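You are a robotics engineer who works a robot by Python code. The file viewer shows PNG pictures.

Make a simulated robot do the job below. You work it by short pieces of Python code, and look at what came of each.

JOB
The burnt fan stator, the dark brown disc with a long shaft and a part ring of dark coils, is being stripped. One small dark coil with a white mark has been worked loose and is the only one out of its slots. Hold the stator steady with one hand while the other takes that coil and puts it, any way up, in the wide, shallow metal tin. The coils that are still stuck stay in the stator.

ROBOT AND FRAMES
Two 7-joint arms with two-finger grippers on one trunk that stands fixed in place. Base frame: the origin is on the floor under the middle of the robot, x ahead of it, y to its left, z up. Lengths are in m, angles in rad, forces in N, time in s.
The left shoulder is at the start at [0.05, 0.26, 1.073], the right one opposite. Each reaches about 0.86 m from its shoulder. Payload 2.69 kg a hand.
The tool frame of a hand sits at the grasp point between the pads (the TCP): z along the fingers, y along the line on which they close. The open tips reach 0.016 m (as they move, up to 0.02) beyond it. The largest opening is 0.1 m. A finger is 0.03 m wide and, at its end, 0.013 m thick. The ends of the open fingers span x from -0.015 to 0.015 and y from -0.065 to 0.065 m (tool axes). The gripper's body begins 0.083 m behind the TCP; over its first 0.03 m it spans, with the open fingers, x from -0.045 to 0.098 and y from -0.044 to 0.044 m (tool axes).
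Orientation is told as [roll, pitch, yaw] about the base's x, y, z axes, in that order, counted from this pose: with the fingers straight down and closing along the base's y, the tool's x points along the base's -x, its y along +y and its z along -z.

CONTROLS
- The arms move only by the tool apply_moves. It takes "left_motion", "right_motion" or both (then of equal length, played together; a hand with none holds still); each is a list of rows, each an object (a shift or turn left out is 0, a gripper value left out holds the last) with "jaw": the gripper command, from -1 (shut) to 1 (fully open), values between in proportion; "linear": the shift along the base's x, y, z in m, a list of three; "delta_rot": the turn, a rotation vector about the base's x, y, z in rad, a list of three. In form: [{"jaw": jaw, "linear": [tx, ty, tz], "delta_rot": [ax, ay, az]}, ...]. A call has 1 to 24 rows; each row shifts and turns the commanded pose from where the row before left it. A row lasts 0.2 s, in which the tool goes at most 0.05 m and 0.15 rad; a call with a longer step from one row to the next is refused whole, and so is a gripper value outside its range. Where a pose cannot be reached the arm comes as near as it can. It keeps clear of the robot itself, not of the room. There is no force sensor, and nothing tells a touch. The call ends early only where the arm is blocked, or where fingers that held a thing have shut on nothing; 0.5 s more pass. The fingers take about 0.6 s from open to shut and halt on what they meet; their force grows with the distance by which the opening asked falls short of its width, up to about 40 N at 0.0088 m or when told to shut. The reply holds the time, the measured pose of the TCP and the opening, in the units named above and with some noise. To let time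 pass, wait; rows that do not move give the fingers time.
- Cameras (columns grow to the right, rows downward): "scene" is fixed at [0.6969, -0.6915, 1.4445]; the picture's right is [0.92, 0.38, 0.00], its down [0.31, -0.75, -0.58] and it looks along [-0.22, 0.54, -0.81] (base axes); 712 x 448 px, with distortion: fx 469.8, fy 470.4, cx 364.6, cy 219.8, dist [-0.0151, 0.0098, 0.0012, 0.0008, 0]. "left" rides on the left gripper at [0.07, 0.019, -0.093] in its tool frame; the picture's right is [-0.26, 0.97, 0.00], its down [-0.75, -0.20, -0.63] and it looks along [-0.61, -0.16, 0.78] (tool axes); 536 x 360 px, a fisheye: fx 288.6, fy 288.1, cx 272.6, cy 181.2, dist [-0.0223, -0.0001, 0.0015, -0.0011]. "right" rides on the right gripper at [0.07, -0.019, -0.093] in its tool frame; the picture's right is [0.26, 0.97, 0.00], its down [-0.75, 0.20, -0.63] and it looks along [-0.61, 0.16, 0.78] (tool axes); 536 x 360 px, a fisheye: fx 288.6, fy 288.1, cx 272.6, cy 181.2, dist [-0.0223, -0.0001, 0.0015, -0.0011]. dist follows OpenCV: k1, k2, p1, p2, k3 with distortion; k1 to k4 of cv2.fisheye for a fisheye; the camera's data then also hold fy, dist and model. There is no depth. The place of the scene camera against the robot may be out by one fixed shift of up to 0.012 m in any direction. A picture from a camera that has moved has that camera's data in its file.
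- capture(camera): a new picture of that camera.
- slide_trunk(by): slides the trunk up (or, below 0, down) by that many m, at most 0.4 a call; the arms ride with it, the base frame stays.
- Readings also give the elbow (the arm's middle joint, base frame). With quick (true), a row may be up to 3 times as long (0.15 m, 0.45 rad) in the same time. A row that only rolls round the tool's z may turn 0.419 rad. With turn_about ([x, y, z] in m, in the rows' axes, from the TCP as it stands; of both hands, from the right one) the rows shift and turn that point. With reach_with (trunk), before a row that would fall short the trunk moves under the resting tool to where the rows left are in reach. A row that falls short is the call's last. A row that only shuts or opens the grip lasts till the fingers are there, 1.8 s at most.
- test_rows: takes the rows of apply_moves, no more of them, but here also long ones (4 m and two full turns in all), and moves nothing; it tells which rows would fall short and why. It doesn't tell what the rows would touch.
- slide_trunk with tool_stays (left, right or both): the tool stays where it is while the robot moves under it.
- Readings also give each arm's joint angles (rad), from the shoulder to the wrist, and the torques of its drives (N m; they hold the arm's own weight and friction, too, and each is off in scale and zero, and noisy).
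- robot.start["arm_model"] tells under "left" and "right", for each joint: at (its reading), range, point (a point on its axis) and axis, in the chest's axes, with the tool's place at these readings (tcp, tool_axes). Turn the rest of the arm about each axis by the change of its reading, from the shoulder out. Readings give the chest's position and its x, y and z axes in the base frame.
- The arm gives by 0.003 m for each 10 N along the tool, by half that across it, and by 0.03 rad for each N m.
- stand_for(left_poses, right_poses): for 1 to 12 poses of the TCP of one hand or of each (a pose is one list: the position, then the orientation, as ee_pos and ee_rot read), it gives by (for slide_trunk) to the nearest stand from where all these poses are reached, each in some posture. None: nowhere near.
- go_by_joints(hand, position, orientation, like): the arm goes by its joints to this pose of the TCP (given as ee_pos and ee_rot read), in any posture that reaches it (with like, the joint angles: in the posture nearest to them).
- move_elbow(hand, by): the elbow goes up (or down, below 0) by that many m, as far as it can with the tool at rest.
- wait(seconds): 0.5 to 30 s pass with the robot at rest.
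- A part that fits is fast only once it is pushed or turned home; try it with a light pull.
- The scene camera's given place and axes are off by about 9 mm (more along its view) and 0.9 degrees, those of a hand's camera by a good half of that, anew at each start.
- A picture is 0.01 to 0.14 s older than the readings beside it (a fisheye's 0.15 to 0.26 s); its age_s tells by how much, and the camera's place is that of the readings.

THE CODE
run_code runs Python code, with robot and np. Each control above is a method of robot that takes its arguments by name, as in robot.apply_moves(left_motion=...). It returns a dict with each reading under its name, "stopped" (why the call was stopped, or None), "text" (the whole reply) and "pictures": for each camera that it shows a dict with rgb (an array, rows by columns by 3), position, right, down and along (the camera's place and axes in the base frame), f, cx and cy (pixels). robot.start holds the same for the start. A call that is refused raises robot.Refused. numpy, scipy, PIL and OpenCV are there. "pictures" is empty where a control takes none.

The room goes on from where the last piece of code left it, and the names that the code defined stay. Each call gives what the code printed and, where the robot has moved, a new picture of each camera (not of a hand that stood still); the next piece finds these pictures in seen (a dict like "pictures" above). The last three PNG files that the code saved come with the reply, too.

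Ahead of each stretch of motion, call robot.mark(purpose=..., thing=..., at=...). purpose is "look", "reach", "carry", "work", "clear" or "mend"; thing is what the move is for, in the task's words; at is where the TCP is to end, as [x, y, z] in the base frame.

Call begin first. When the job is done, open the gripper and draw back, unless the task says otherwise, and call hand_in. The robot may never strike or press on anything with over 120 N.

Request:
begin()

```text
The code runs in /workdir/runs/start0.
time: 0.0
left_ee_pos: [0.4445, -0.0333, 0.9852]
left_ee_rot: [-0.001, 0.001, 0.001]
left_opening: 0.0998
left_joint angles: [1.628, 0.08, -1.29, 1.492, 1.607, -1.861, 1.424]
left_joint torques: [15.32, 0.69, 9.38, -0.56, -0.03, 0.04, 0.03]
left_elbow: [0.3811, 0.2667, 1.0983]
right_ee_pos: [0.4254, -0.4289, 1.0538]
right_ee_rot: [0.001, -0.001, -0.002]
right_opening: 0.1
right_joint angles: [1.913, 1.227, -1.424, 1.731, -1.367, 2.011, -2.583]
right_joint torques: [10.17, -4.38, 10.03, -1.49, 0.01, -0.05, -0.01]
right_elbow: [0.174, -0.5633, 1.1171]
trunk travel left (down, up): [-0.131, 0.192]
chest position: [-0.0002, 0.0015, 1.0726]
chest axes: [[1.0, -0.0002, 0.0], [0.0002, 1.0, 0.0], [0.0, 0.0, 1.0]]
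at 0 s; pictures: scene, right, left
```

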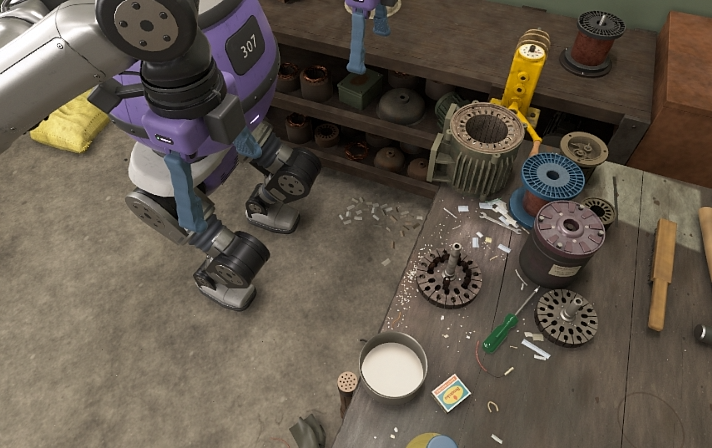

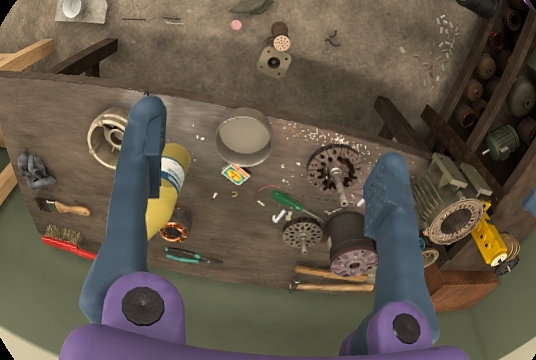

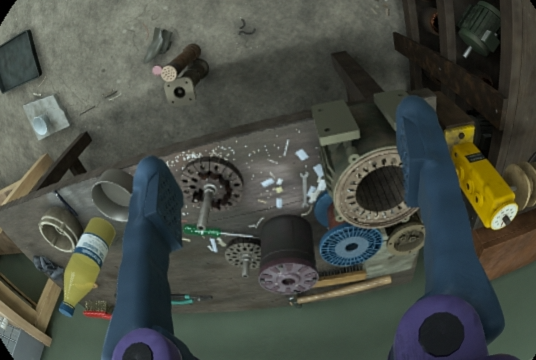

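```python
import cv2, json
from PIL import Image
print(robot.start.keys())
P=robot.start['pictures']
for k,v in P.items():
    print(k,{a:(b if a!='rgb' else b.shape) for a,b in v.items()})
print(robot.start['arm_model'])
def crop(p,x0,y0,x1,y1,s,name):
    im=Image.fromarray(p['rgb']).crop((x0,y0,x1,y1)).resize((int((x1-x0)*s),int((y1-y0)*s)),Image.BICUBIC); im.save(name)
crop(P['scene'],400,220,510,330,8,'a.png')
crop(P['left'],165,140,265,240,8,'b.png')
crop(P['right'],290,125,390,225,8,'c.png')
```

```text
dict_keys(['stopped', 'text', 'time', 'left_ee_pos', 'left_ee_rot', 'left_opening', 'left_joint angles', 'left_joint torques', 'left_elbow', 'right_ee_pos', 'right_ee_rot', 'right_opening', 'right_joint angles', 'right_joint torques', 'right_elbow', 'trunk travel left (down, up)', 'chest position', 'chest axes', 'pictures', 'arm_model'])
scene {'position': array([ 0.6969, -0.6915,  1.4445]), 'right': array([0.9245, 0.3813, 0.    ]), 'down': array([ 0.3095, -0.7504, -0.5841]), 'along': array([-0.2227,  0.54  , -0.8117]), 'f': 469.8, 'cx': 364.6, 'cy': 219.8, 'fy': 470.4, 'dist': array([-0.0151,  0.0098,  0.0012,  0.0008,  0.    ]), 'model': 'radial', 'age_s': 0.061, 'rgb': (448, 712, 3)}
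right {'position': array([ 0.3556, -0.446 ,  1.1472]), 'right': array([-0.2559,  0.9667,  0.002 ]), 'down': array([0.7524, 0.1979, 0.6282]), 'along': array([ 0.6069,  0.1622, -0.7781]), 'f': 288.6, 'cx': 272.6, 'cy': 181.2, 'fy': 288.1, 'dist': array([-0.0223, -0.0001,  0.0015, -0.0011]), 'model': 'fisheye', 'age_s': 0.17, 'rgb': (360, 536, 3)}
left {'position': array([ 0.3742, -0.015 ,  1.0774]), 'right': array([ 2.575e-01,  9.663e-01, -3.000e-04]), 'down': array([ 0.7512, -0.2   ,  0.6289]), 'along': array([ 0.6077, -0.1623, -0.7774]), 'f': 288.6, 'cx': 272.6, 'cy': 181.2, 'fy': 288.1, 'dist': array([-0.0223, -0.0001,  0.0015, -0.0011]), 'model': 'fisheye', 'age_s': 0.192, 'rgb': (360, 536, 3)}
{'left': {'at': [1.62804, 0.08063, -1.28945, 1.49243, 1.6071, -1.86, 1.42489], 'range': [[-1.15192, 2.96706], [-0.40143, 2.56563], [-2.56563, 2.56563], [0.03491, 2.51327], [-2.86234, 2.86234], [-2.00713, 2.00713], [-3.00197, 3.00197]], 'point': [[0.05, 0.1914, 0.0], [0.05, 0.26, 0.0], [0.1485, 0.268, 0.0056], [0.3796, 0.2674, 0.0244], [0.4136, 0.1734, 0.0543], [0.4439, -0.033, 0.1164], [0.4439, -0.033, 0.0614]], 'axis': [[0.0, -1.0, 0.0], [-0.0571, 0.0, 0.9984], [-0.9951, -0.0805, -0.057], [0.0772, -0.2767, -0.9578], [-0.1391, 0.9483, -0.2852], [-0.9894, -0.1451, 0.0001], [0.0001, 0.0, 1.0]], 'slides': [False, False, False, False, False, False, False], 'tcp': [0.4439, -0.033, -0.0886], 'tool_axes': [[-1.0, 0.0003, 0.0001], [0.0003, 1.0, 0.0], [-0.0001, 0.0, -1.0]]}, 'right': {'at': [1.91253, 1.22714, -1.42506, 1.73102, -1.36694, 2.00992, -2.58274], 'range': [[-1.15192, 2.96706], [-0.40143, 2.56563], [-2.56563, 2.56563], [0.03491, 2.51327], [-2.86234, 2.86234], [-2.00713, 2.00713], [-3.00197, 3.00197]], 'point': [[0.05, -0.1914, 0.0], [0.05, -0.26, 0.0], [0.0814, -0.3532, 0.0112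], [0.1713, -0.564, 0.0462], [0.2588, -0.5325, 0.0935], [0.4259, -0.4282, 0.186], [0.4259, -0.4282, 0.131]], 'axis': [[0.0, -1.0, 0.0], [0.3352, 0.0, -0.9422], [0.3174, -0.9416, 0.1129], [-0.4605, -0.0489, 0.8863], [0.7677, 0.4792, 0.4253], [-0.5296, 0.8483, 0.0002], [0.0, 0.0002, -1.0]], 'slides': [False, False, False, False, False, False, False], 'tcp': [0.4259, -0.4282, -0.019], 'tool_axes': [[-1.0, 0.0007, 0.0], [0.0007, 1.0, 0.0002], [0.0, 0.0002, -1.0]]}}
at 0 s; pictures: a.png, b.png, c.png
```

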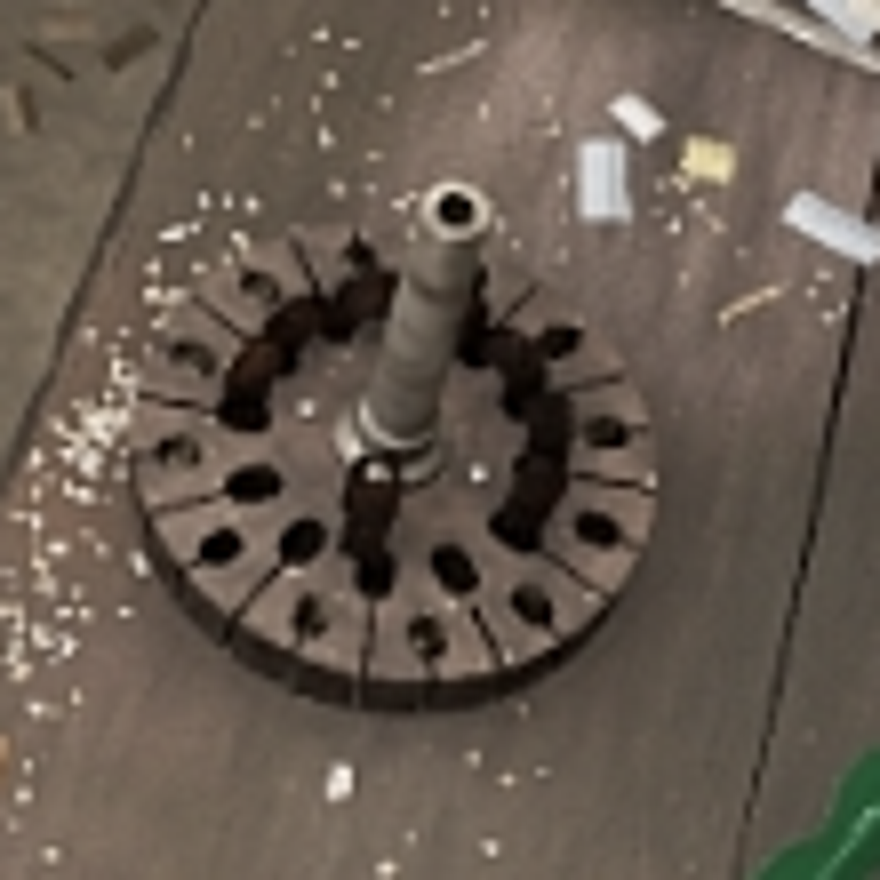

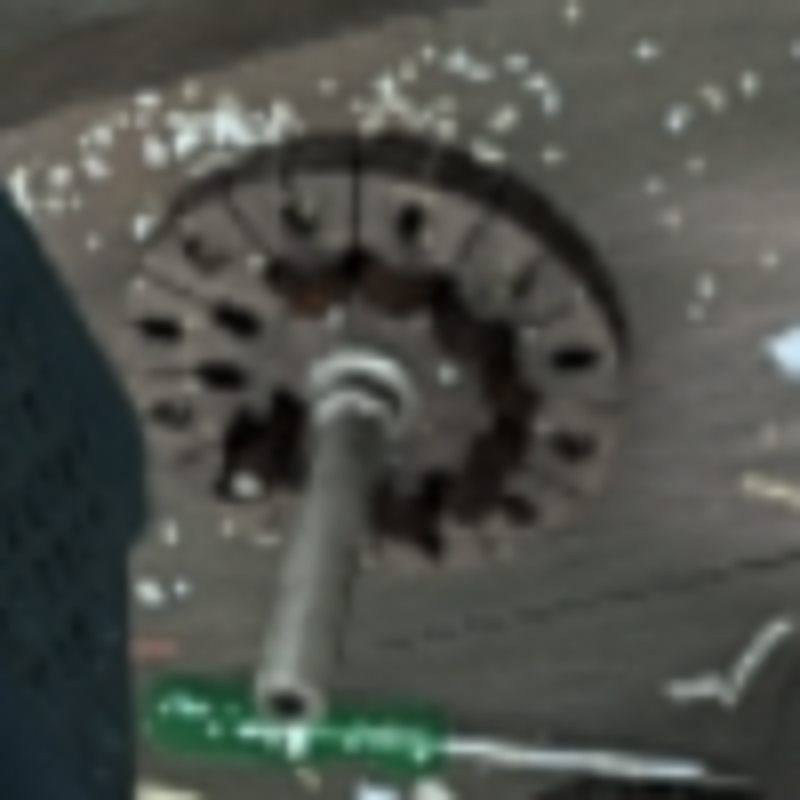

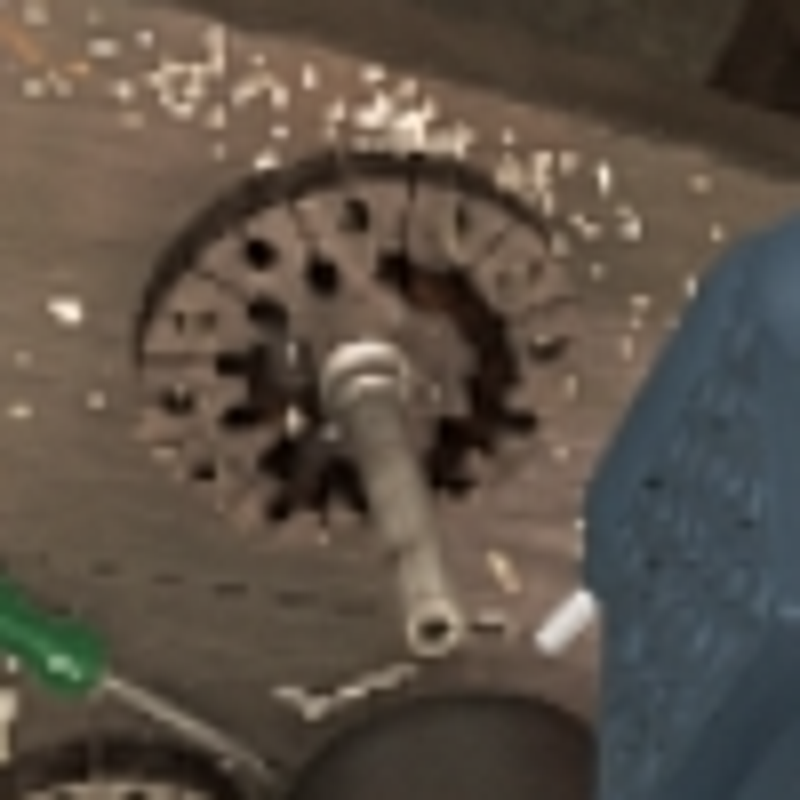

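```python
from scipy.spatial.transform import Rotation as Rot
from scipy.optimize import least_squares
def Kof(p): return np.array([[p['f'],0,p['cx']],[0,p['fy'],p['cy']],[0,0,1.]])
def Rof(p):
    R=np.array([p['right'],p['down'],p['along']],float); u,s,vt=np.linalg.svd(R); return u@vt
def ray(p,uv):
    pt=np.array([[uv]],float)
    if p['model']=='fisheye': n=cv2.fisheye.undistortPoints(pt,Kof(p),np.array(p['dist'],float))[0,0]
    else: n=cv2.undistortPoints(pt,Kof(p),np.array(p['dist'],float))[0,0]
    d=Rof(p).T@np.array([n[0],n[1],1]); return np.array(p['position'],float),d/np.linalg.norm(d)
def proj(p,X):
    X=np.atleast_2d(np.array(X,float)); Xc=(X-p['position'])@Rof(p).T
    if p['model']=='fisheye': uv=cv2.fisheye.projectPoints(Xc[:,None,:],np.zeros(3),np.zeros(3),Kof(p),np.array(p['dist'],float))[0]
    else: uv=cv2.projectPoints(Xc[:,None,:],np.zeros(3),np.zeros(3),Kof(p),np.array(p['dist'],float))[0]
    return uv.reshape(-1,2)
def tri(obs):
    A=np.zeros((3,3));b=np.zeros(3)
    for p,uv in obs:
        o,d=ray(p,uv);M=np.eye(3)-np.outer(d,d);A+=M;b+=M@o
    X=np.linalg.solve(A,b)
    return X,[np.round(proj(p,X)[0]-uv,1) for p,uv in obs]
def onz(p,uv,z):
    o,d=ray(p,uv);return o+d*(z-o[2])/d[2]
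def c2(x0,y0,s): return lambda u,v:np.array([x0+u/s-0.5,y0+v/s-0.5])
S,L,R=P['scene'],P['left'],P['right']
s,l,r=c2(400,220,8),c2(165,140,8),c2(290,125,8)
np.set_printoptions(precision=4,suppress=True)
print('top',tri([(S,s(455,208)),(L,l(288,702)),(R,r(434,628))]))
print('top LR',tri([(L,l(288,702)),(R,r(434,628))]))
print('mark',tri([(S,s(377,471)),(L,l(245,485)),(R,r(294,419))]))
print('mark LR',tri([(L,l(245,485)),(R,r(294,419))]))
print('slot1',tri([(S,s(253,483)),(L,l(237,320)),(R,r(322,274))]))
print('slot2',tri([(S,s(303,541)),(L,l(220,375)),(R,r(266,313))]))
print('oslot',tri([(S,s(219,547)),(L,l(158,326)),(R,r(260,253))]))
print('chip',tri([(S,s(340,781)),(L,l(150,591)),(R,r(65,309))]))
print('chip SR',tri([(S,s(340,781)),(R,r(65,309))]))
crop(S,330,180,630,430,4,'a.png')
crop(R,190,80,390,260,5,'b.png')
crop(L,70,100,350,310,4,'c.png')
```

```text
top (array([ 0.6782, -0.2229,  0.7612]), [array([ 1.6, -1.5]), array([-1.7, -3.3]), array([-1. ,  1.7])])
top LR (array([ 0.6786, -0.2212,  0.7626]), [array([-0.8, -2.7]), array([-0.2,  2.5])])
mark (array([ 0.6787, -0.2486,  0.6881]), [array([ 1.3, -1.6]), array([-1.1, -2.6]), array([-1.4,  1.3])])
mark LR (array([ 0.678 , -0.2467,  0.6906]), [array([-0.6, -2.1]), array([-0.3,  2. ])])
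slot1 (array([ 0.6523, -0.2458,  0.6585]), [array([ 1.5, -1.4]), array([-1.3, -2.7]), array([-1.2,  1.3])])
slot2 (array([ 0.6672, -0.2565,  0.6593]), [array([ 1.2, -1.4]), array([-1. , -2.4]), array([-1.4,  1.2])])
oslot (array([ 0.6495, -0.2652,  0.6591]), [array([ 1.2, -1.6]), array([-0.9, -2.3]), array([-1.5,  1. ])])
chip (array([ 0.6983, -0.3051,  0.6622]), [array([ 5.4, -3.9]), array([ -6.7, -12.5]), array([-2.5,  9.1])])
chip SR (array([ 0.6918, -0.3009,  0.6343]), [array([ 0.5, -0.8]), array([-0.6, -0.5])])
at 0 s; pictures: a.png, b.png, c.png
```

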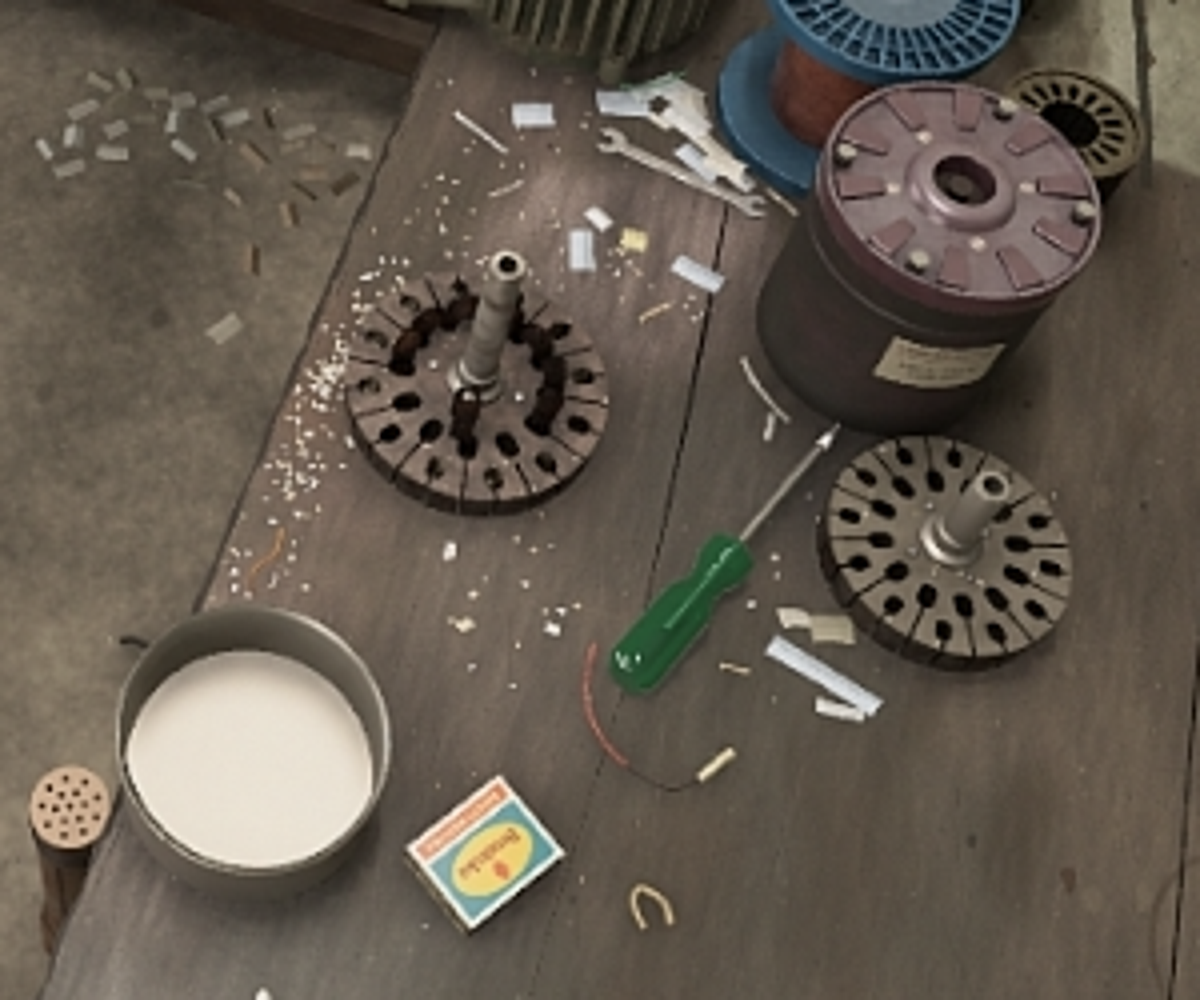

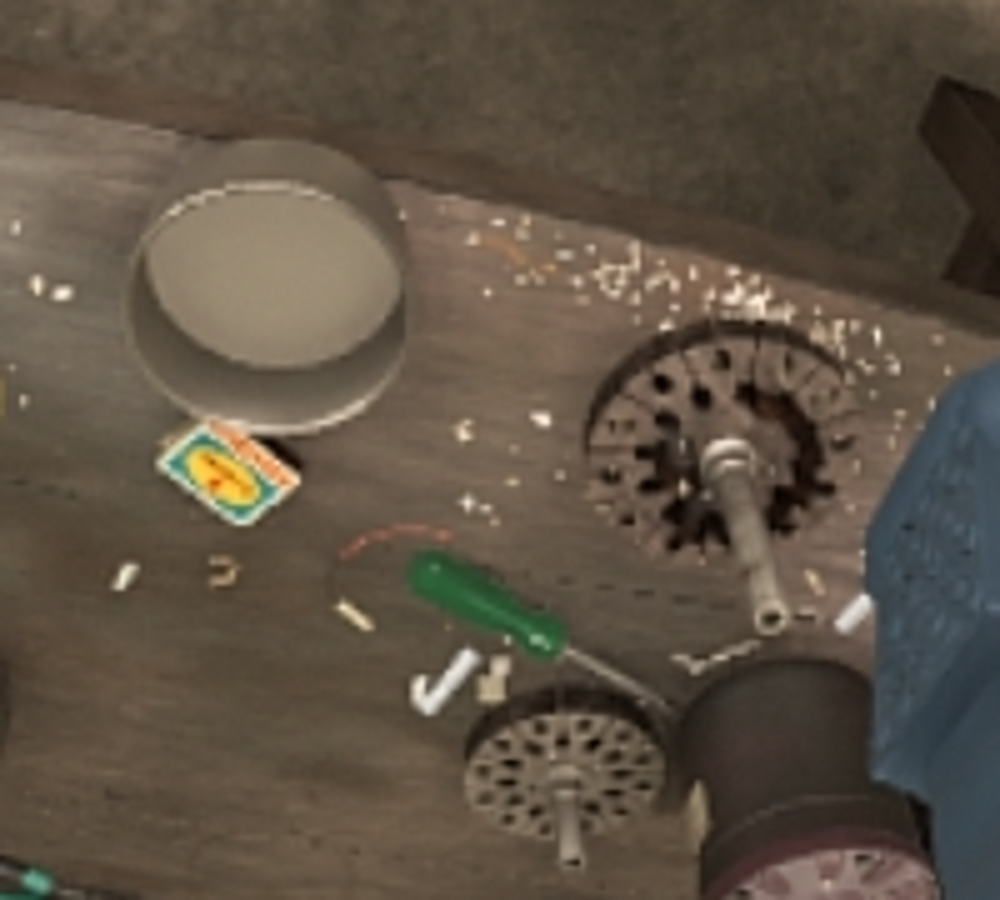

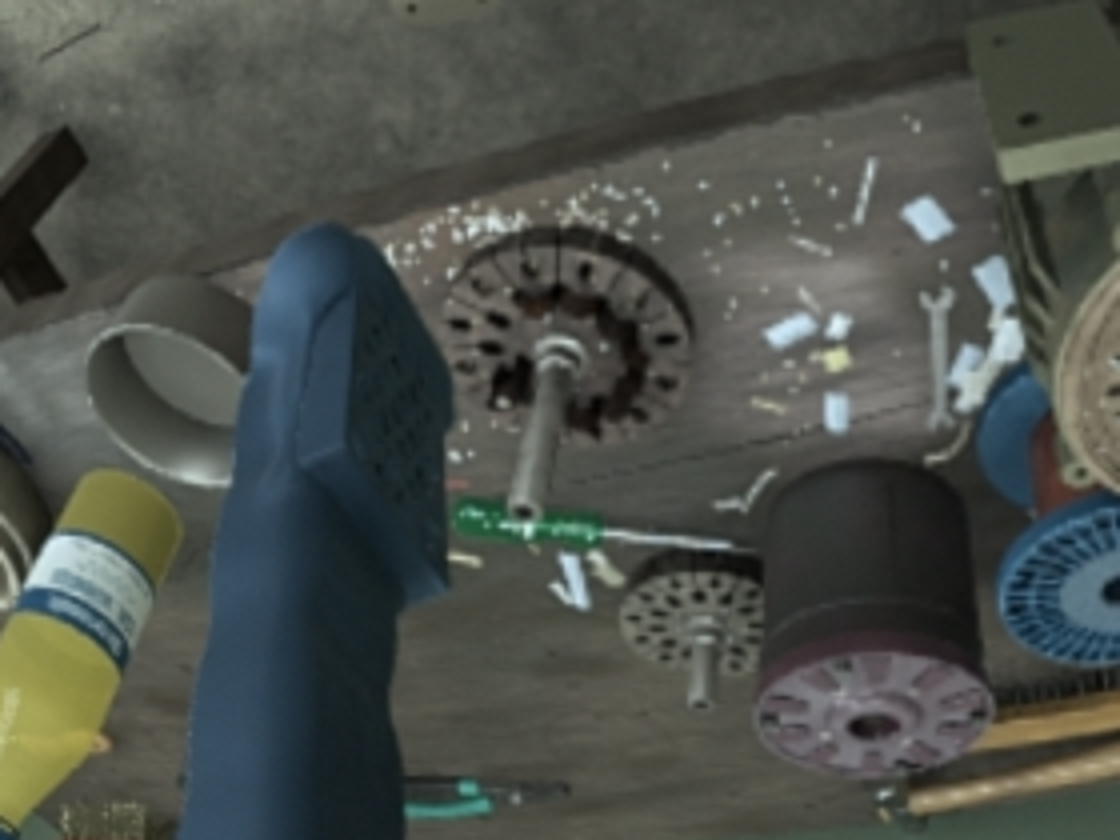

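```python
def avg(cam,n=8):
    ps=[robot.capture(camera=cam)['pictures'][cam] for _ in range(n)]
    p=dict(ps[-1]); p['f32']=np.mean([q['rgb'].astype(np.float32) for q in ps],0); p['rgb']=p['f32'].round().astype(np.uint8)
    for k in ['position','right','down','along']: p[k]=np.mean([q[k] for q in ps],0)
    return p
def crop(p,x0,y0,x1,y1,s,name,g=1.0,pts=None):
    a=p.get('f32',p['rgb']).astype(np.float32)[y0:y1,x0:x1]
    a=cv2.resize(a,None,fx=s,fy=s,interpolation=cv2.INTER_LANCZOS4)
    a=(255*(np.clip(a,0,255)/255)**g).astype(np.uint8).copy()
    if pts is not None:
        for u,v in pts: cv2.circle(a,(int((u+.5-x0)*s),int((v+.5-y0)*s)),2,(0,255,0),-1)
    Image.fromarray(a).save(name)
S,L,R=avg('scene'),avg('left'),avg('right')
crop(S,420,240,480,310,14,'a.png',0.6)
crop(L,180,160,240,230,14,'b.png',0.6)
crop(R,305,140,365,210,14,'c.png',0.6)
```

```text
at 0 s; pictures: a.png, b.png, c.png
```

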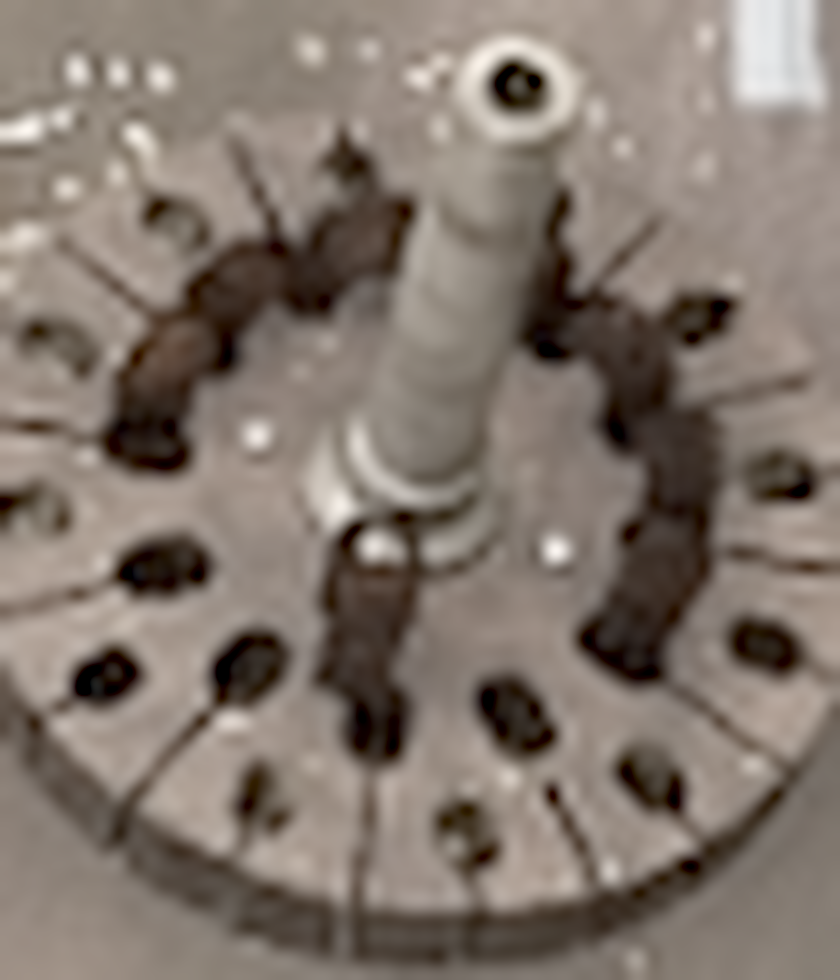

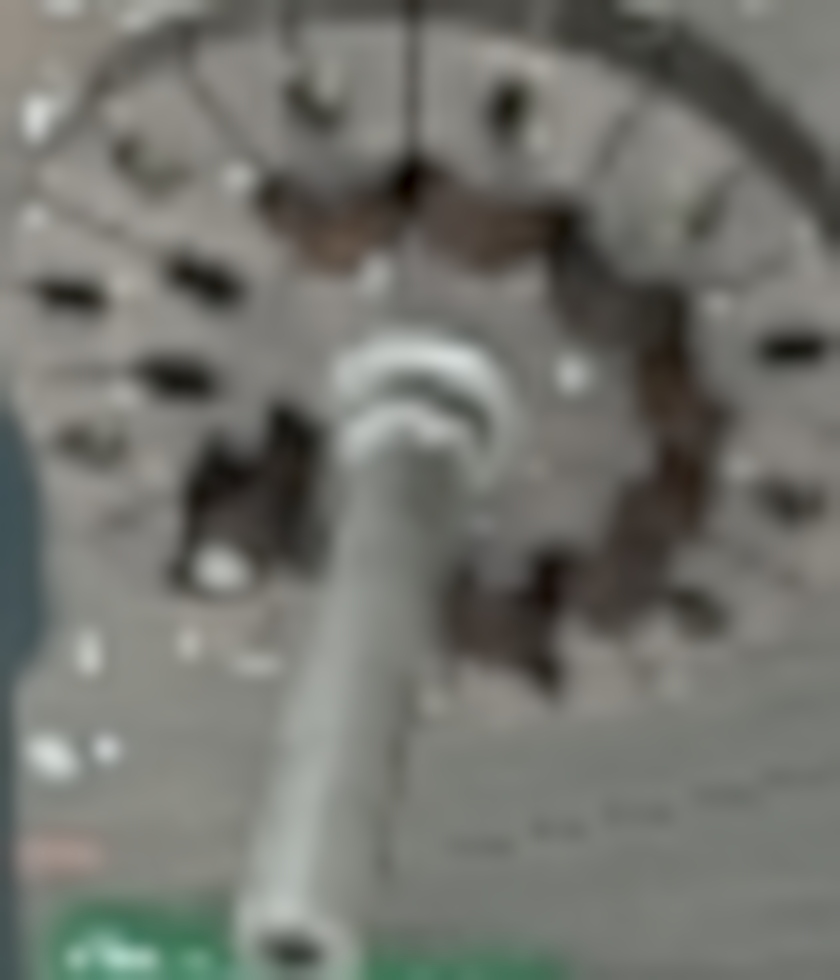

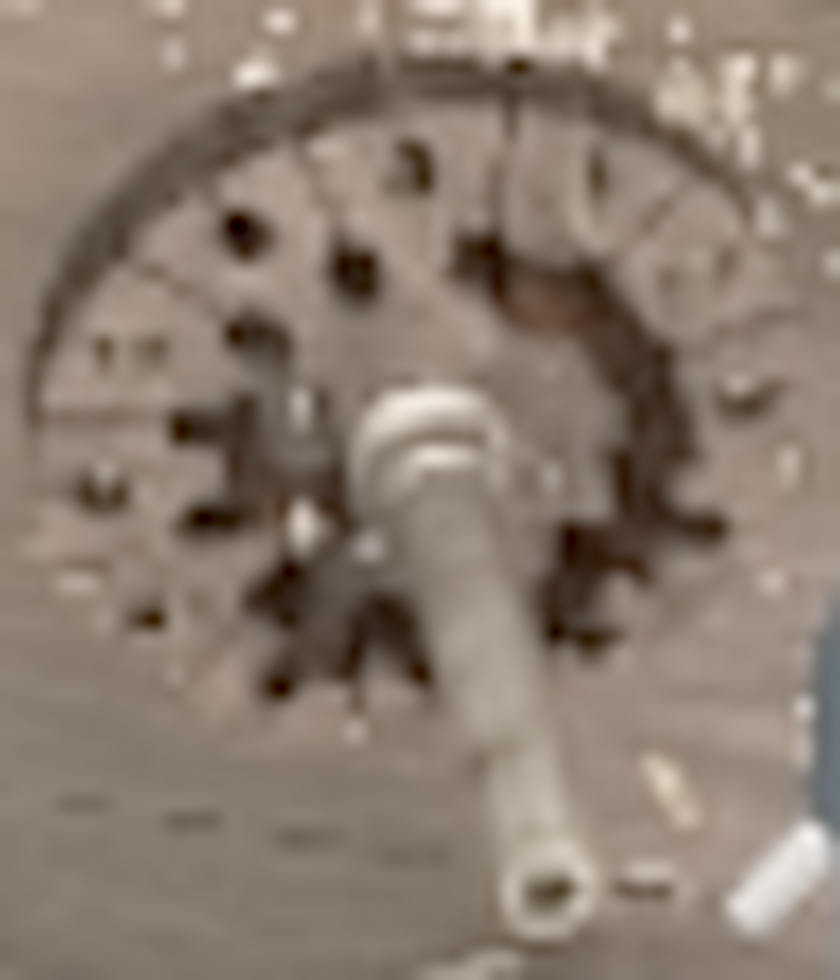

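```python
crop(S,400,10,680,290,4,'a.png',0.8)
crop(L,220,70,536,320,4,'b.png',0.8)
crop(R,260,110,536,310,4,'c.png',0.8)
```

```text
at 0 s; pictures: a.png, b.png, c.png
```

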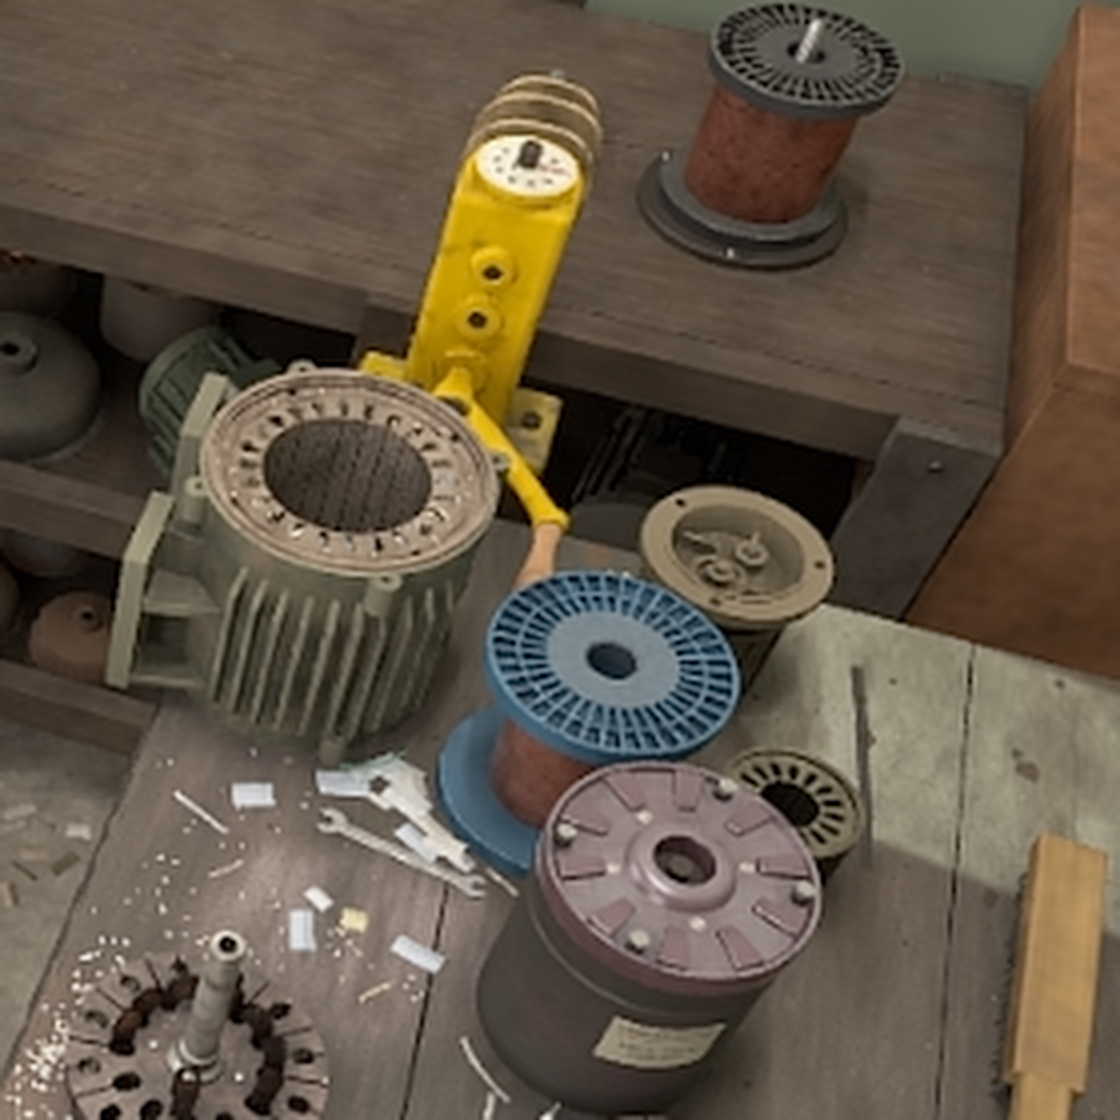

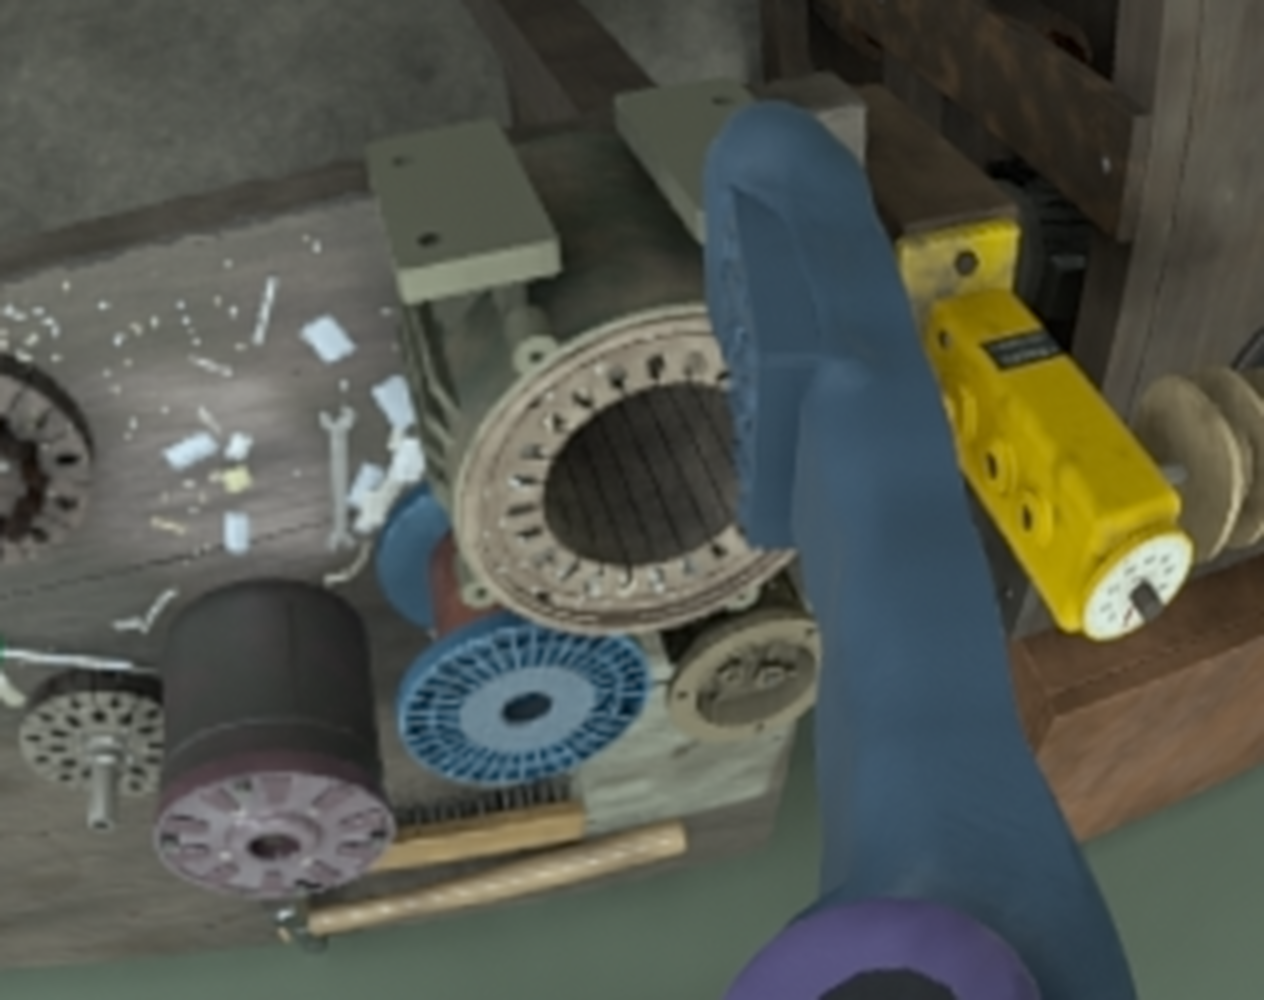

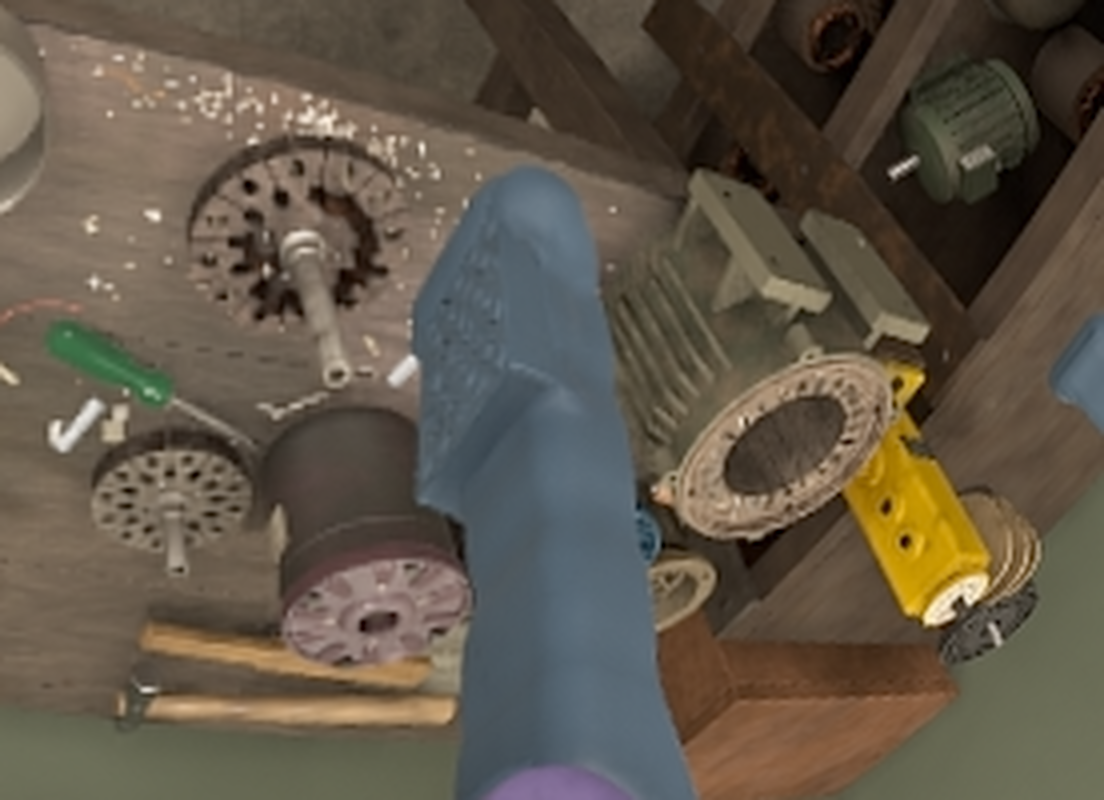

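```python
views={'S':('scene',S),'L0':('left',L),'R0':('right',R)}
s4,l4,r4=c2(400,10,4),c2(220,70,4),c2(260,110,4)
s14,l14,r14=c2(420,240,14),c2(180,160,14),c2(305,140,14)
sA,rA,lA=c2(330,180,4),c2(190,80,5),c2(70,100,4)
OBS={
'top':{'S':s14(518,86),'L0':l14(294,950),'R0':r14(550,890)},
'mark':{'S':s14(380,546),'L0':l14(219,570),'R0':r14(304,524)},
'i1':{'S':s14(163,567),'L0':l14(205,281),'R0':r14(355,270)},
'i2':{'S':s14(250,668),'L0':l14(176,378),'R0':r14(257,338)},
'o1':{'S':s14(105,676),'L0':l14(70,294),'R0':r14(245,232)},
'i3':{'S':s14(377,722),'R0':r14(207,428)},
'i4':{'S':s14(516,717),'R0':r14(216,519)},
'riv1':{'S':s14(257,434),'L0':l14(374,274)},
'riv2':{'S':s14(556,549),'R0':r14(370,545)},
'yh1':{'S':s4(492,272),'L0':l4(1028,516),'R0':r4(905,541)},
'yh2':{'S':s4(479,319),'L0':l4(992,464),'R0':r4(886,507)},
'mot':{'S':s4(684,858),'L0':l4(270,846),'R0':r4(378,621)},
'top2':{'S':sA(992,486),'L0':l4(101,823),'R0':r4(179,571)},
'lug':{'S':s4(197,486),'L0':l4(535,356),'R0':r4(811,354)},
'lug2':{'S':s4(386,583),'L0':l4(480,595)},
'chip':{'S':s(340,781),'R0':r(65,309)},
'pap':{'S':s4(418,953),'L0':l4(236,532)},
'pap2':{'S':s4(253,795),'L0':l4(327,339)},
'pap3':{'S':s4(301,929),'L0':l4(190,451)},
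'blue':{'S':s4(611,660),'L0':l4(526,707)},
'match':{'S':sA(487,852),'R0':rA(228,472)},
'chip2':{'S':sA(461,624),'R0':rA(463,430)},
'foot1':{'S':s4(122,562),'L0':l4(399,270),'R0':r4(765,279)},
'foot2':{'S':s4(149,492),'L0':l4(558,238),'R0':r4(831,293)},
}
CAMS=['scene','left','right']
def corr(p,c):
    q=dict(p); R0=Rof(p); Rn=Rot.from_rotvec(c[:3]).as_matrix()@R0
    q['right'],q['down'],q['along']=Rn; q['position']=p['position']+R0.T@c[3:]; return q
def BA(sig=0.35,extra=None):
    global CC,PT,V
    names=list(OBS)
    X0=np.array([tri([(views[v][1],uv) for v,uv in OBS[n].items()])[0] for n in names])
    pri=np.array([[0.009]*3+[0.007,0.007,0.009],[0.005]*3+[0.0025,0.0025,0.0035],[0.005]*3+[0.0025,0.0025,0.0035]])
    def res(x):
        c=x[:18].reshape(3,6);X=x[18:].reshape(-1,3);out=[(c/pri).ravel()]
        for v,(cam,p) in views.items():
            idx=[i for i,n in enumerate(names) if v in OBS[n]]
            if idx: out.append(((proj(corr(p,c[CAMS.index(cam)]),X[idx])-np.array([OBS[names[i]][v] for i in idx]))/sig).ravel())
        D=dict(zip(names,X))
        for grp in LEVEL:
            z=np.array([D[g][2] for g in grp if g in D]); out.append((z-z.mean())/0.0008)
        if extra: out.append(extra(D))
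        return np.concatenate(out)
    o=least_squares(res,np.r_[np.zeros(18),X0.ravel()],loss='soft_l1',f_scale=2,x_scale=0.001)
    CC=dict(zip(CAMS,o.x[:18].reshape(3,6)));PT=dict(zip(names,o.x[18:].reshape(-1,3)))
    V={v:corr(p,CC[cam]) for v,(cam,p) in views.items()}
    print(CC)
    for n in names: print(n,PT[n],{v:np.round(proj(V[v],PT[n])[0]-uv,1).tolist() for v,uv in OBS[n].items()})
LEVEL=[['i1','i2','o1','i3','i4'],['chip','pap','pap2','pap3','chip2']]
BA()
def fitcirc(obs,x0):
    def res(x):
        out=[]
        for v,uv in obs:
            Q=onz(V[v],uv,x[2]); out.append(np.hypot(*(Q[:2]-x[:2]))-x[3])
        return np.array(out)*1000
    o=least_squares(res,x0); return o.x,np.round(o.fun,1)
print('tin rim',fitcirc([('S',sA(*a)) for a in [(117,735),(250,605),(390,740),(255,873),(160,640),(350,648),(160,838),(345,835)]]+[('R0',rA(*a)) for a in [(270,184),(127,305),(408,305),(275,433),(170,212),(360,410)]]+[('L0',lA(*a)) for a in [(135,326),(88,370),(205,484),(200,345)]],[0.65,-0.42,0.69,0.06]))
```

```text
{'scene': array([-0.0071, -0.0014, -0.012 ,  0.0061, -0.0027,  0.0018]), 'left': array([-0.0019, -0.0038,  0.0009, -0.0008, -0.0025,  0.0048]), 'right': array([ 0.0058, -0.0009, -0.0044,  0.    ,  0.0021, -0.0053])}
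top [ 0.6804 -0.218   0.7625] {'S': [-0.1, 0.0], 'L0': [0.0, 0.0], 'R0': [-0.0, 0.0]}
mark [ 0.6803 -0.2436  0.6898] {'S': [-0.0, -0.1], 'L0': [0.0, 0.0], 'R0': [-0.1, -0.1]}
i1 [ 0.6536 -0.2406  0.661 ] {'S': [0.2, -0.0], 'L0': [-0.3, -0.3], 'R0': [0.1, 0.3]}
i2 [ 0.6686 -0.2513  0.6613] {'S': [-0.0, 0.0], 'L0': [0.1, -0.0], 'R0': [-0.1, -0.0]}
o1 [ 0.651  -0.2596  0.6612] {'S': [-0.0, 0.1], 'L0': [-0.0, -0.1], 'R0': [0.0, 0.1]}
i3 [ 0.6866 -0.2527  0.6612] {'S': [0.0, -0.0], 'R0': [-0.0, -0.0]}
i4 [ 0.7034 -0.245   0.661 ] {'S': [-0.0, -0.1], 'R0': [-0.1, 0.0]}
riv1 [ 0.659  -0.2168  0.6615] {'S': [-0.1, 0.0], 'L0': [0.1, 0.1]}
riv2 [ 0.7018 -0.2189  0.6614] {'S': [-0.0, 0.0], 'R0': [0.0, 0.0]}
yh1 [0.7005 0.2295 0.8028] {'S': [0.1, -0.1], 'L0': [-0.1, -0.1], 'R0': [0.0, 0.1]}
yh2 [0.7012 0.23   0.7707] {'S': [-0.1, 0.1], 'L0': [0.2, 0.1], 'R0': [-0.1, -0.1]}
mot [ 0.8536 -0.1119  0.7771] {'S': [-0.3, 0.3], 'L0': [0.3, 0.1], 'R0': [-0.0, 0.4]}
top2 [ 0.9001 -0.2193  0.7177] {'S': [0.3, -0.3], 'L0': [-0.2, -0.1], 'R0': [-0.2, -0.4]}
lug [0.5928 0.0321 0.7807] {'S': [-0.3, 0.0], 'L0': [0.2, -0.0], 'R0': [-0.3, 0.2]}
lug2 [0.6975 0.0028 0.7793] {'S': [0.2, -0.2], 'L0': [-0.2, -0.2]}
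chip [ 0.6933 -0.2977  0.6432] {'S': [-0.1, 0.3], 'R0': [0.3, 0.1]}
pap [ 0.7672 -0.1057  0.643 ] {'S': [-0.2, 0.1], 'L0': [0.1, 0.2]}
pap2 [ 0.6636 -0.038   0.6427] {'S': [-0.2, -0.1], 'L0': [0.1, 0.2]}
pap3 [ 0.709  -0.1139  0.6435] {'S': [-0.0, 0.2], 'L0': [0.1, -0.1]}
blue [0.8109 0.0194 0.7521] {'S': [-0.0, 0.0], 'L0': [0.0, 0.0]}
match [ 0.7449 -0.4261  0.6575] {'S': [0.1, -0.1], 'R0': [-0.1, -0.1]}
chip2 [ 0.7079 -0.3294  0.6431] {'S': [-0.0, 0.0], 'R0': [0.0, 0.0]}
foot1 [ 0.5694 -0.0046  0.7523] {'S': [0.5, 0.0], 'L0': [-0.1, 0.2], 'R0': [0.6, -1.2]}
foot2 [0.5676 0.0483 0.7542] {'S': [0.4, -0.2], 'L0': [-0.2, -0.2], 'R0': [0.1, 0.0]}
tin rim (array([ 0.6424, -0.4259,  0.6886,  0.055 ]), array([ 1.1,  0.3,  0.1,  0.3,  0.3, -0.1,  2. , -1.8,  0.4, -1. , -2. ,
        0.7,  0.9,  1. , -0. , -3. ,  0.7,  0.1]))
at 0 s; pictures: none, as the robot has not moved
```

```python
AM=robot.start['arm_model']
R00=np.diag([-1.,1,-1])
def Rtool(rpy): return Rot.from_euler('xyz',rpy).as_matrix()@R00
def rpy_of(Rt): return Rot.from_matrix(Rt@R00.T).as_euler('xyz')
def pose(p,Rt): return [float(a) for a in list(p)+list(rpy_of(Rt))]
def RL(az,down): # fingers point along azimuth az, 'down' deg below horizontal; camera underneath
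    return Rtool([0,-np.radians(90-down),np.radians(az)])
def RR(az,tilt,lean=0): # fingers point down, leaning 'tilt' toward azimuth az; camera on the upper side
    return Rot.from_rotvec([0,-np.radians(lean),0]).as_matrix()@Rtool([0,np.radians(tilt),np.radians(az-180)])
for az in (-20,-30,-40):
  for dn in (15,25,35):
    o=robot.stand_for(left_poses=[pose([0.678,-0.216,0.73],RL(az,dn))]); print('L',az,dn,o['text'][:200].replace('\n',' | '))
for az in (80,90,100):
  for t in (20,30,40):
    o=robot.stand_for(right_poses=[pose([0.680,-0.25,0.684],RR(az,t))]); print('R',az,t,o['text'][:200].replace('\n',' | '))
print(RR(90,30),RL(-30,25))
```

```text
L -20 15 by: None
L -20 25 by: None
L -20 35 by: None
L -30 15 by: None
L -30 25 by: None
L -30 35 by: None
L -40 15 by: None
L -40 25 by: None
L -40 35 by: None
R 80 20 by: None
R 80 30 by: None
R 80 40 by: None
R 90 20 by: None
R 90 30 by: None
R 90 40 by: None
R 100 20 by: None
R 100 30 by: None
R 100 40 by: None
[[-0.     1.    -0.   ]
 [ 0.866  0.     0.5  ]
 [ 0.5    0.    -0.866]] [[-0.366   0.5     0.7849]
 [ 0.2113  0.866  -0.4532]
 [-0.9063 -0.     -0.4226]]
at 0 s; pictures: scene
```

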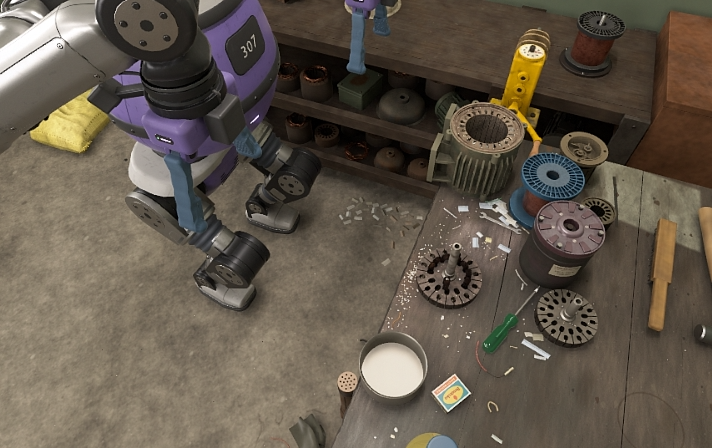

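```python
def fk(h,q,ch):
    m=AM[h];Rm=np.eye(3);t=np.zeros(3);pts=[]
    for i in range(7):
        a=np.array(m['axis'][i]);a=a/np.linalg.norm(a);p=np.array(m['point'][i])
        pts.append(Rm@p+t+ch)
        Ri=Rot.from_rotvec(a*(q[i]-m['at'][i])).as_matrix()
        t=t+Rm@(p-Ri@p);Rm=Rm@Ri
    return Rm@np.array(m['tcp'])+t+ch,Rm@np.array(m['tool_axes']).T,np.array(pts)
def ik(h,p,Rt,ch,q0,mg=0.03):
    rg=np.array(AM[h]['range']);q0=np.clip(q0,rg[:,0]+mg+1e-3,rg[:,1]-mg-1e-3)
    def res(q):
        a,b,_=fk(h,q,ch);return np.r_[(a-p)*10,Rot.from_matrix(b@Rt.T).as_rotvec()*3,(q-q0)*0.003]
    o=least_squares(res,q0,bounds=(rg[:,0]+mg,rg[:,1]-mg),max_nfev=60)
    return o.x,np.linalg.norm(o.fun[:3])/10,np.linalg.norm(o.fun[3:6])/3
for h in AM:
    pts=np.array(AM[h]['point']);print(h,np.linalg.norm(pts[3]-pts[1]),np.linalg.norm(pts[5]-pts[3]))
    for e in (0.04,0.2,0.3,0.4,0.6,0.8):
        q=list(AM[h]['at']);q[3]=e;_,_,pp=fk(h,q,np.zeros(3));print(e,round(np.linalg.norm(pp[5]-pp[1]),4),end='; ')
    print()
chl=np.array([0,0.0,0.945])
for az in (-20,-30,-40):
  for dn in (5,15,25):
    print('L',az,dn,ik('left',[0.678,-0.216,0.73],RL(az,dn),chl,AM['left']['at']))
```

```text
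left 0.33058475463941167 0.32068465819243674
0.04 0.6507; 0.2 0.6508; 0.3 0.6487; 0.4 0.645; 0.6 0.6328; 0.8 0.6143; 
right 0.3305512516993393 0.3206350573471341
0.04 0.6506; 0.2 0.6507; 0.3 0.6486; 0.4 0.645; 0.6 0.6328; 0.8 0.6142; 
L -20 5 (array([ 1.1476, -0.3714, -1.5732,  0.6735, -0.4712, -0.7355,  1.7861]), np.float64(0.000868294487245551), np.float64(0.0012419712349063562))
L -20 15 (array([ 1.3093, -0.3714, -1.7686,  0.7138,  0.0322, -0.7451,  1.6563]), np.float64(4.515539078706709e-06), np.float64(5.410353860414489e-06))
L -20 25 (array([ 1.295 , -0.3714, -1.5715,  0.7025,  0.2537, -0.7669,  1.2927]), np.float64(0.001949540933559462), np.float64(0.0028812601671407236))
L -30 5 (array([ 1.2829, -0.2902, -1.8426,  0.763 , -0.3896, -0.612 ,  2.0212]), np.float64(3.174486257907659e-06), np.float64(8.139880391041302e-06))
L -30 15 (array([ 1.3302, -0.2752, -1.777 ,  0.8048,  0.0082, -0.5695,  1.645 ]), np.float64(1.4032454437978523e-06), np.float64(4.716130751343687e-06))
L -30 25 (array([ 1.394 , -0.2991, -1.7657,  0.7691,  0.4526, -0.5733,  1.2883]), np.float64(1.109043910630731e-06), np.float64(2.5861937733702894e-06))
L -40 5 (array([ 1.1743, -0.2097, -1.5694,  0.7795, -0.6799, -0.3467,  1.9626]), np.float64(3.5920086692719993e-06), np.float64(1.315665347210471e-05))
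L -40 15 (array([ 1.1927, -0.2052, -1.4652,  0.82  ,  0.0427, -0.3542,  1.1966]), np.float64(1.3742651841831336e-06), np.float64(5.739937386662717e-06))
L -40 25 (array([ 1.3616, -0.2339, -1.6775,  0.784 ,  0.6038, -0.4099,  0.9678]), np.float64(1.0471212375017145e-06), np.float64(2.4406327251105526e-06))
at 0 s; pictures: none, as the robot has not moved
```

```python
st=robot.start
def cur(h): return np.array(st[h+'_ee_pos']),Rtool(st[h+'_ee_rot'])
def row(p0,R0,p1,R1,jaw=None):
    d={'linear':[float(a) for a in np.array(p1)-p0],'delta_rot':[float(a) for a in Rot.from_matrix(R1@R0.T).as_rotvec()]}
    if jaw is not None: d['jaw']=float(jaw)
    return d
print(robot.test_rows(left_motion=[row(*cur('left'),[0.678,-0.216,0.73],RL(-35,20))])['text'])
print(robot.test_rows(right_motion=[row(*cur('right'),[0.680,-0.25,0.684],RR(90,25))])['text'])
for p in ([0.5,-0.1,0.8],[0.6,-0.16,0.76],[0.64,-0.19,0.745],[0.66,-0.2,0.74],[0.678,-0.216,0.75],[0.678,-0.216,0.80]):
    print(p,robot.stand_for(left_poses=[pose(p,RL(-35,20))])['text'])
for dn in (30,45,60,75,90):
    print(dn,robot.stand_for(right_poses=[pose([0.68,-0.25,0.684],RL(20,dn))])['text'])
```

```text
left hand would fall short: row 1 (row 1: joint 2 at its end (1 is at the shoulder); short by 0.011 m and 0.035 rad; the last pose is in reach with the trunk moved by -0.05 m; with reach_with the robot looks for a place from which the rows are in reach)
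right hand would fall short: row 1 (row 1: joint 4 at its end (1 is at the shoulder); short by 0.026 m and 0.087 rad; the last pose is in reach with the trunk moved by -0.1 m; with reach_with the robot looks for a place from which the rows are in reach)
[0.5, -0.1, 0.8] by: 0.0
[0.6, -0.16, 0.76] by: -0.1
[0.64, -0.19, 0.745] by: -0.1
[0.66, -0.2, 0.74] by: -0.1
[0.678, -0.216, 0.75] by: -0.1
[0.678, -0.216, 0.8] by: -0.1
30 by: -0.1
45 by: -0.1
60 by: -0.1
75 by: -0.1
90 by: None
at 0 s; pictures: scene
```

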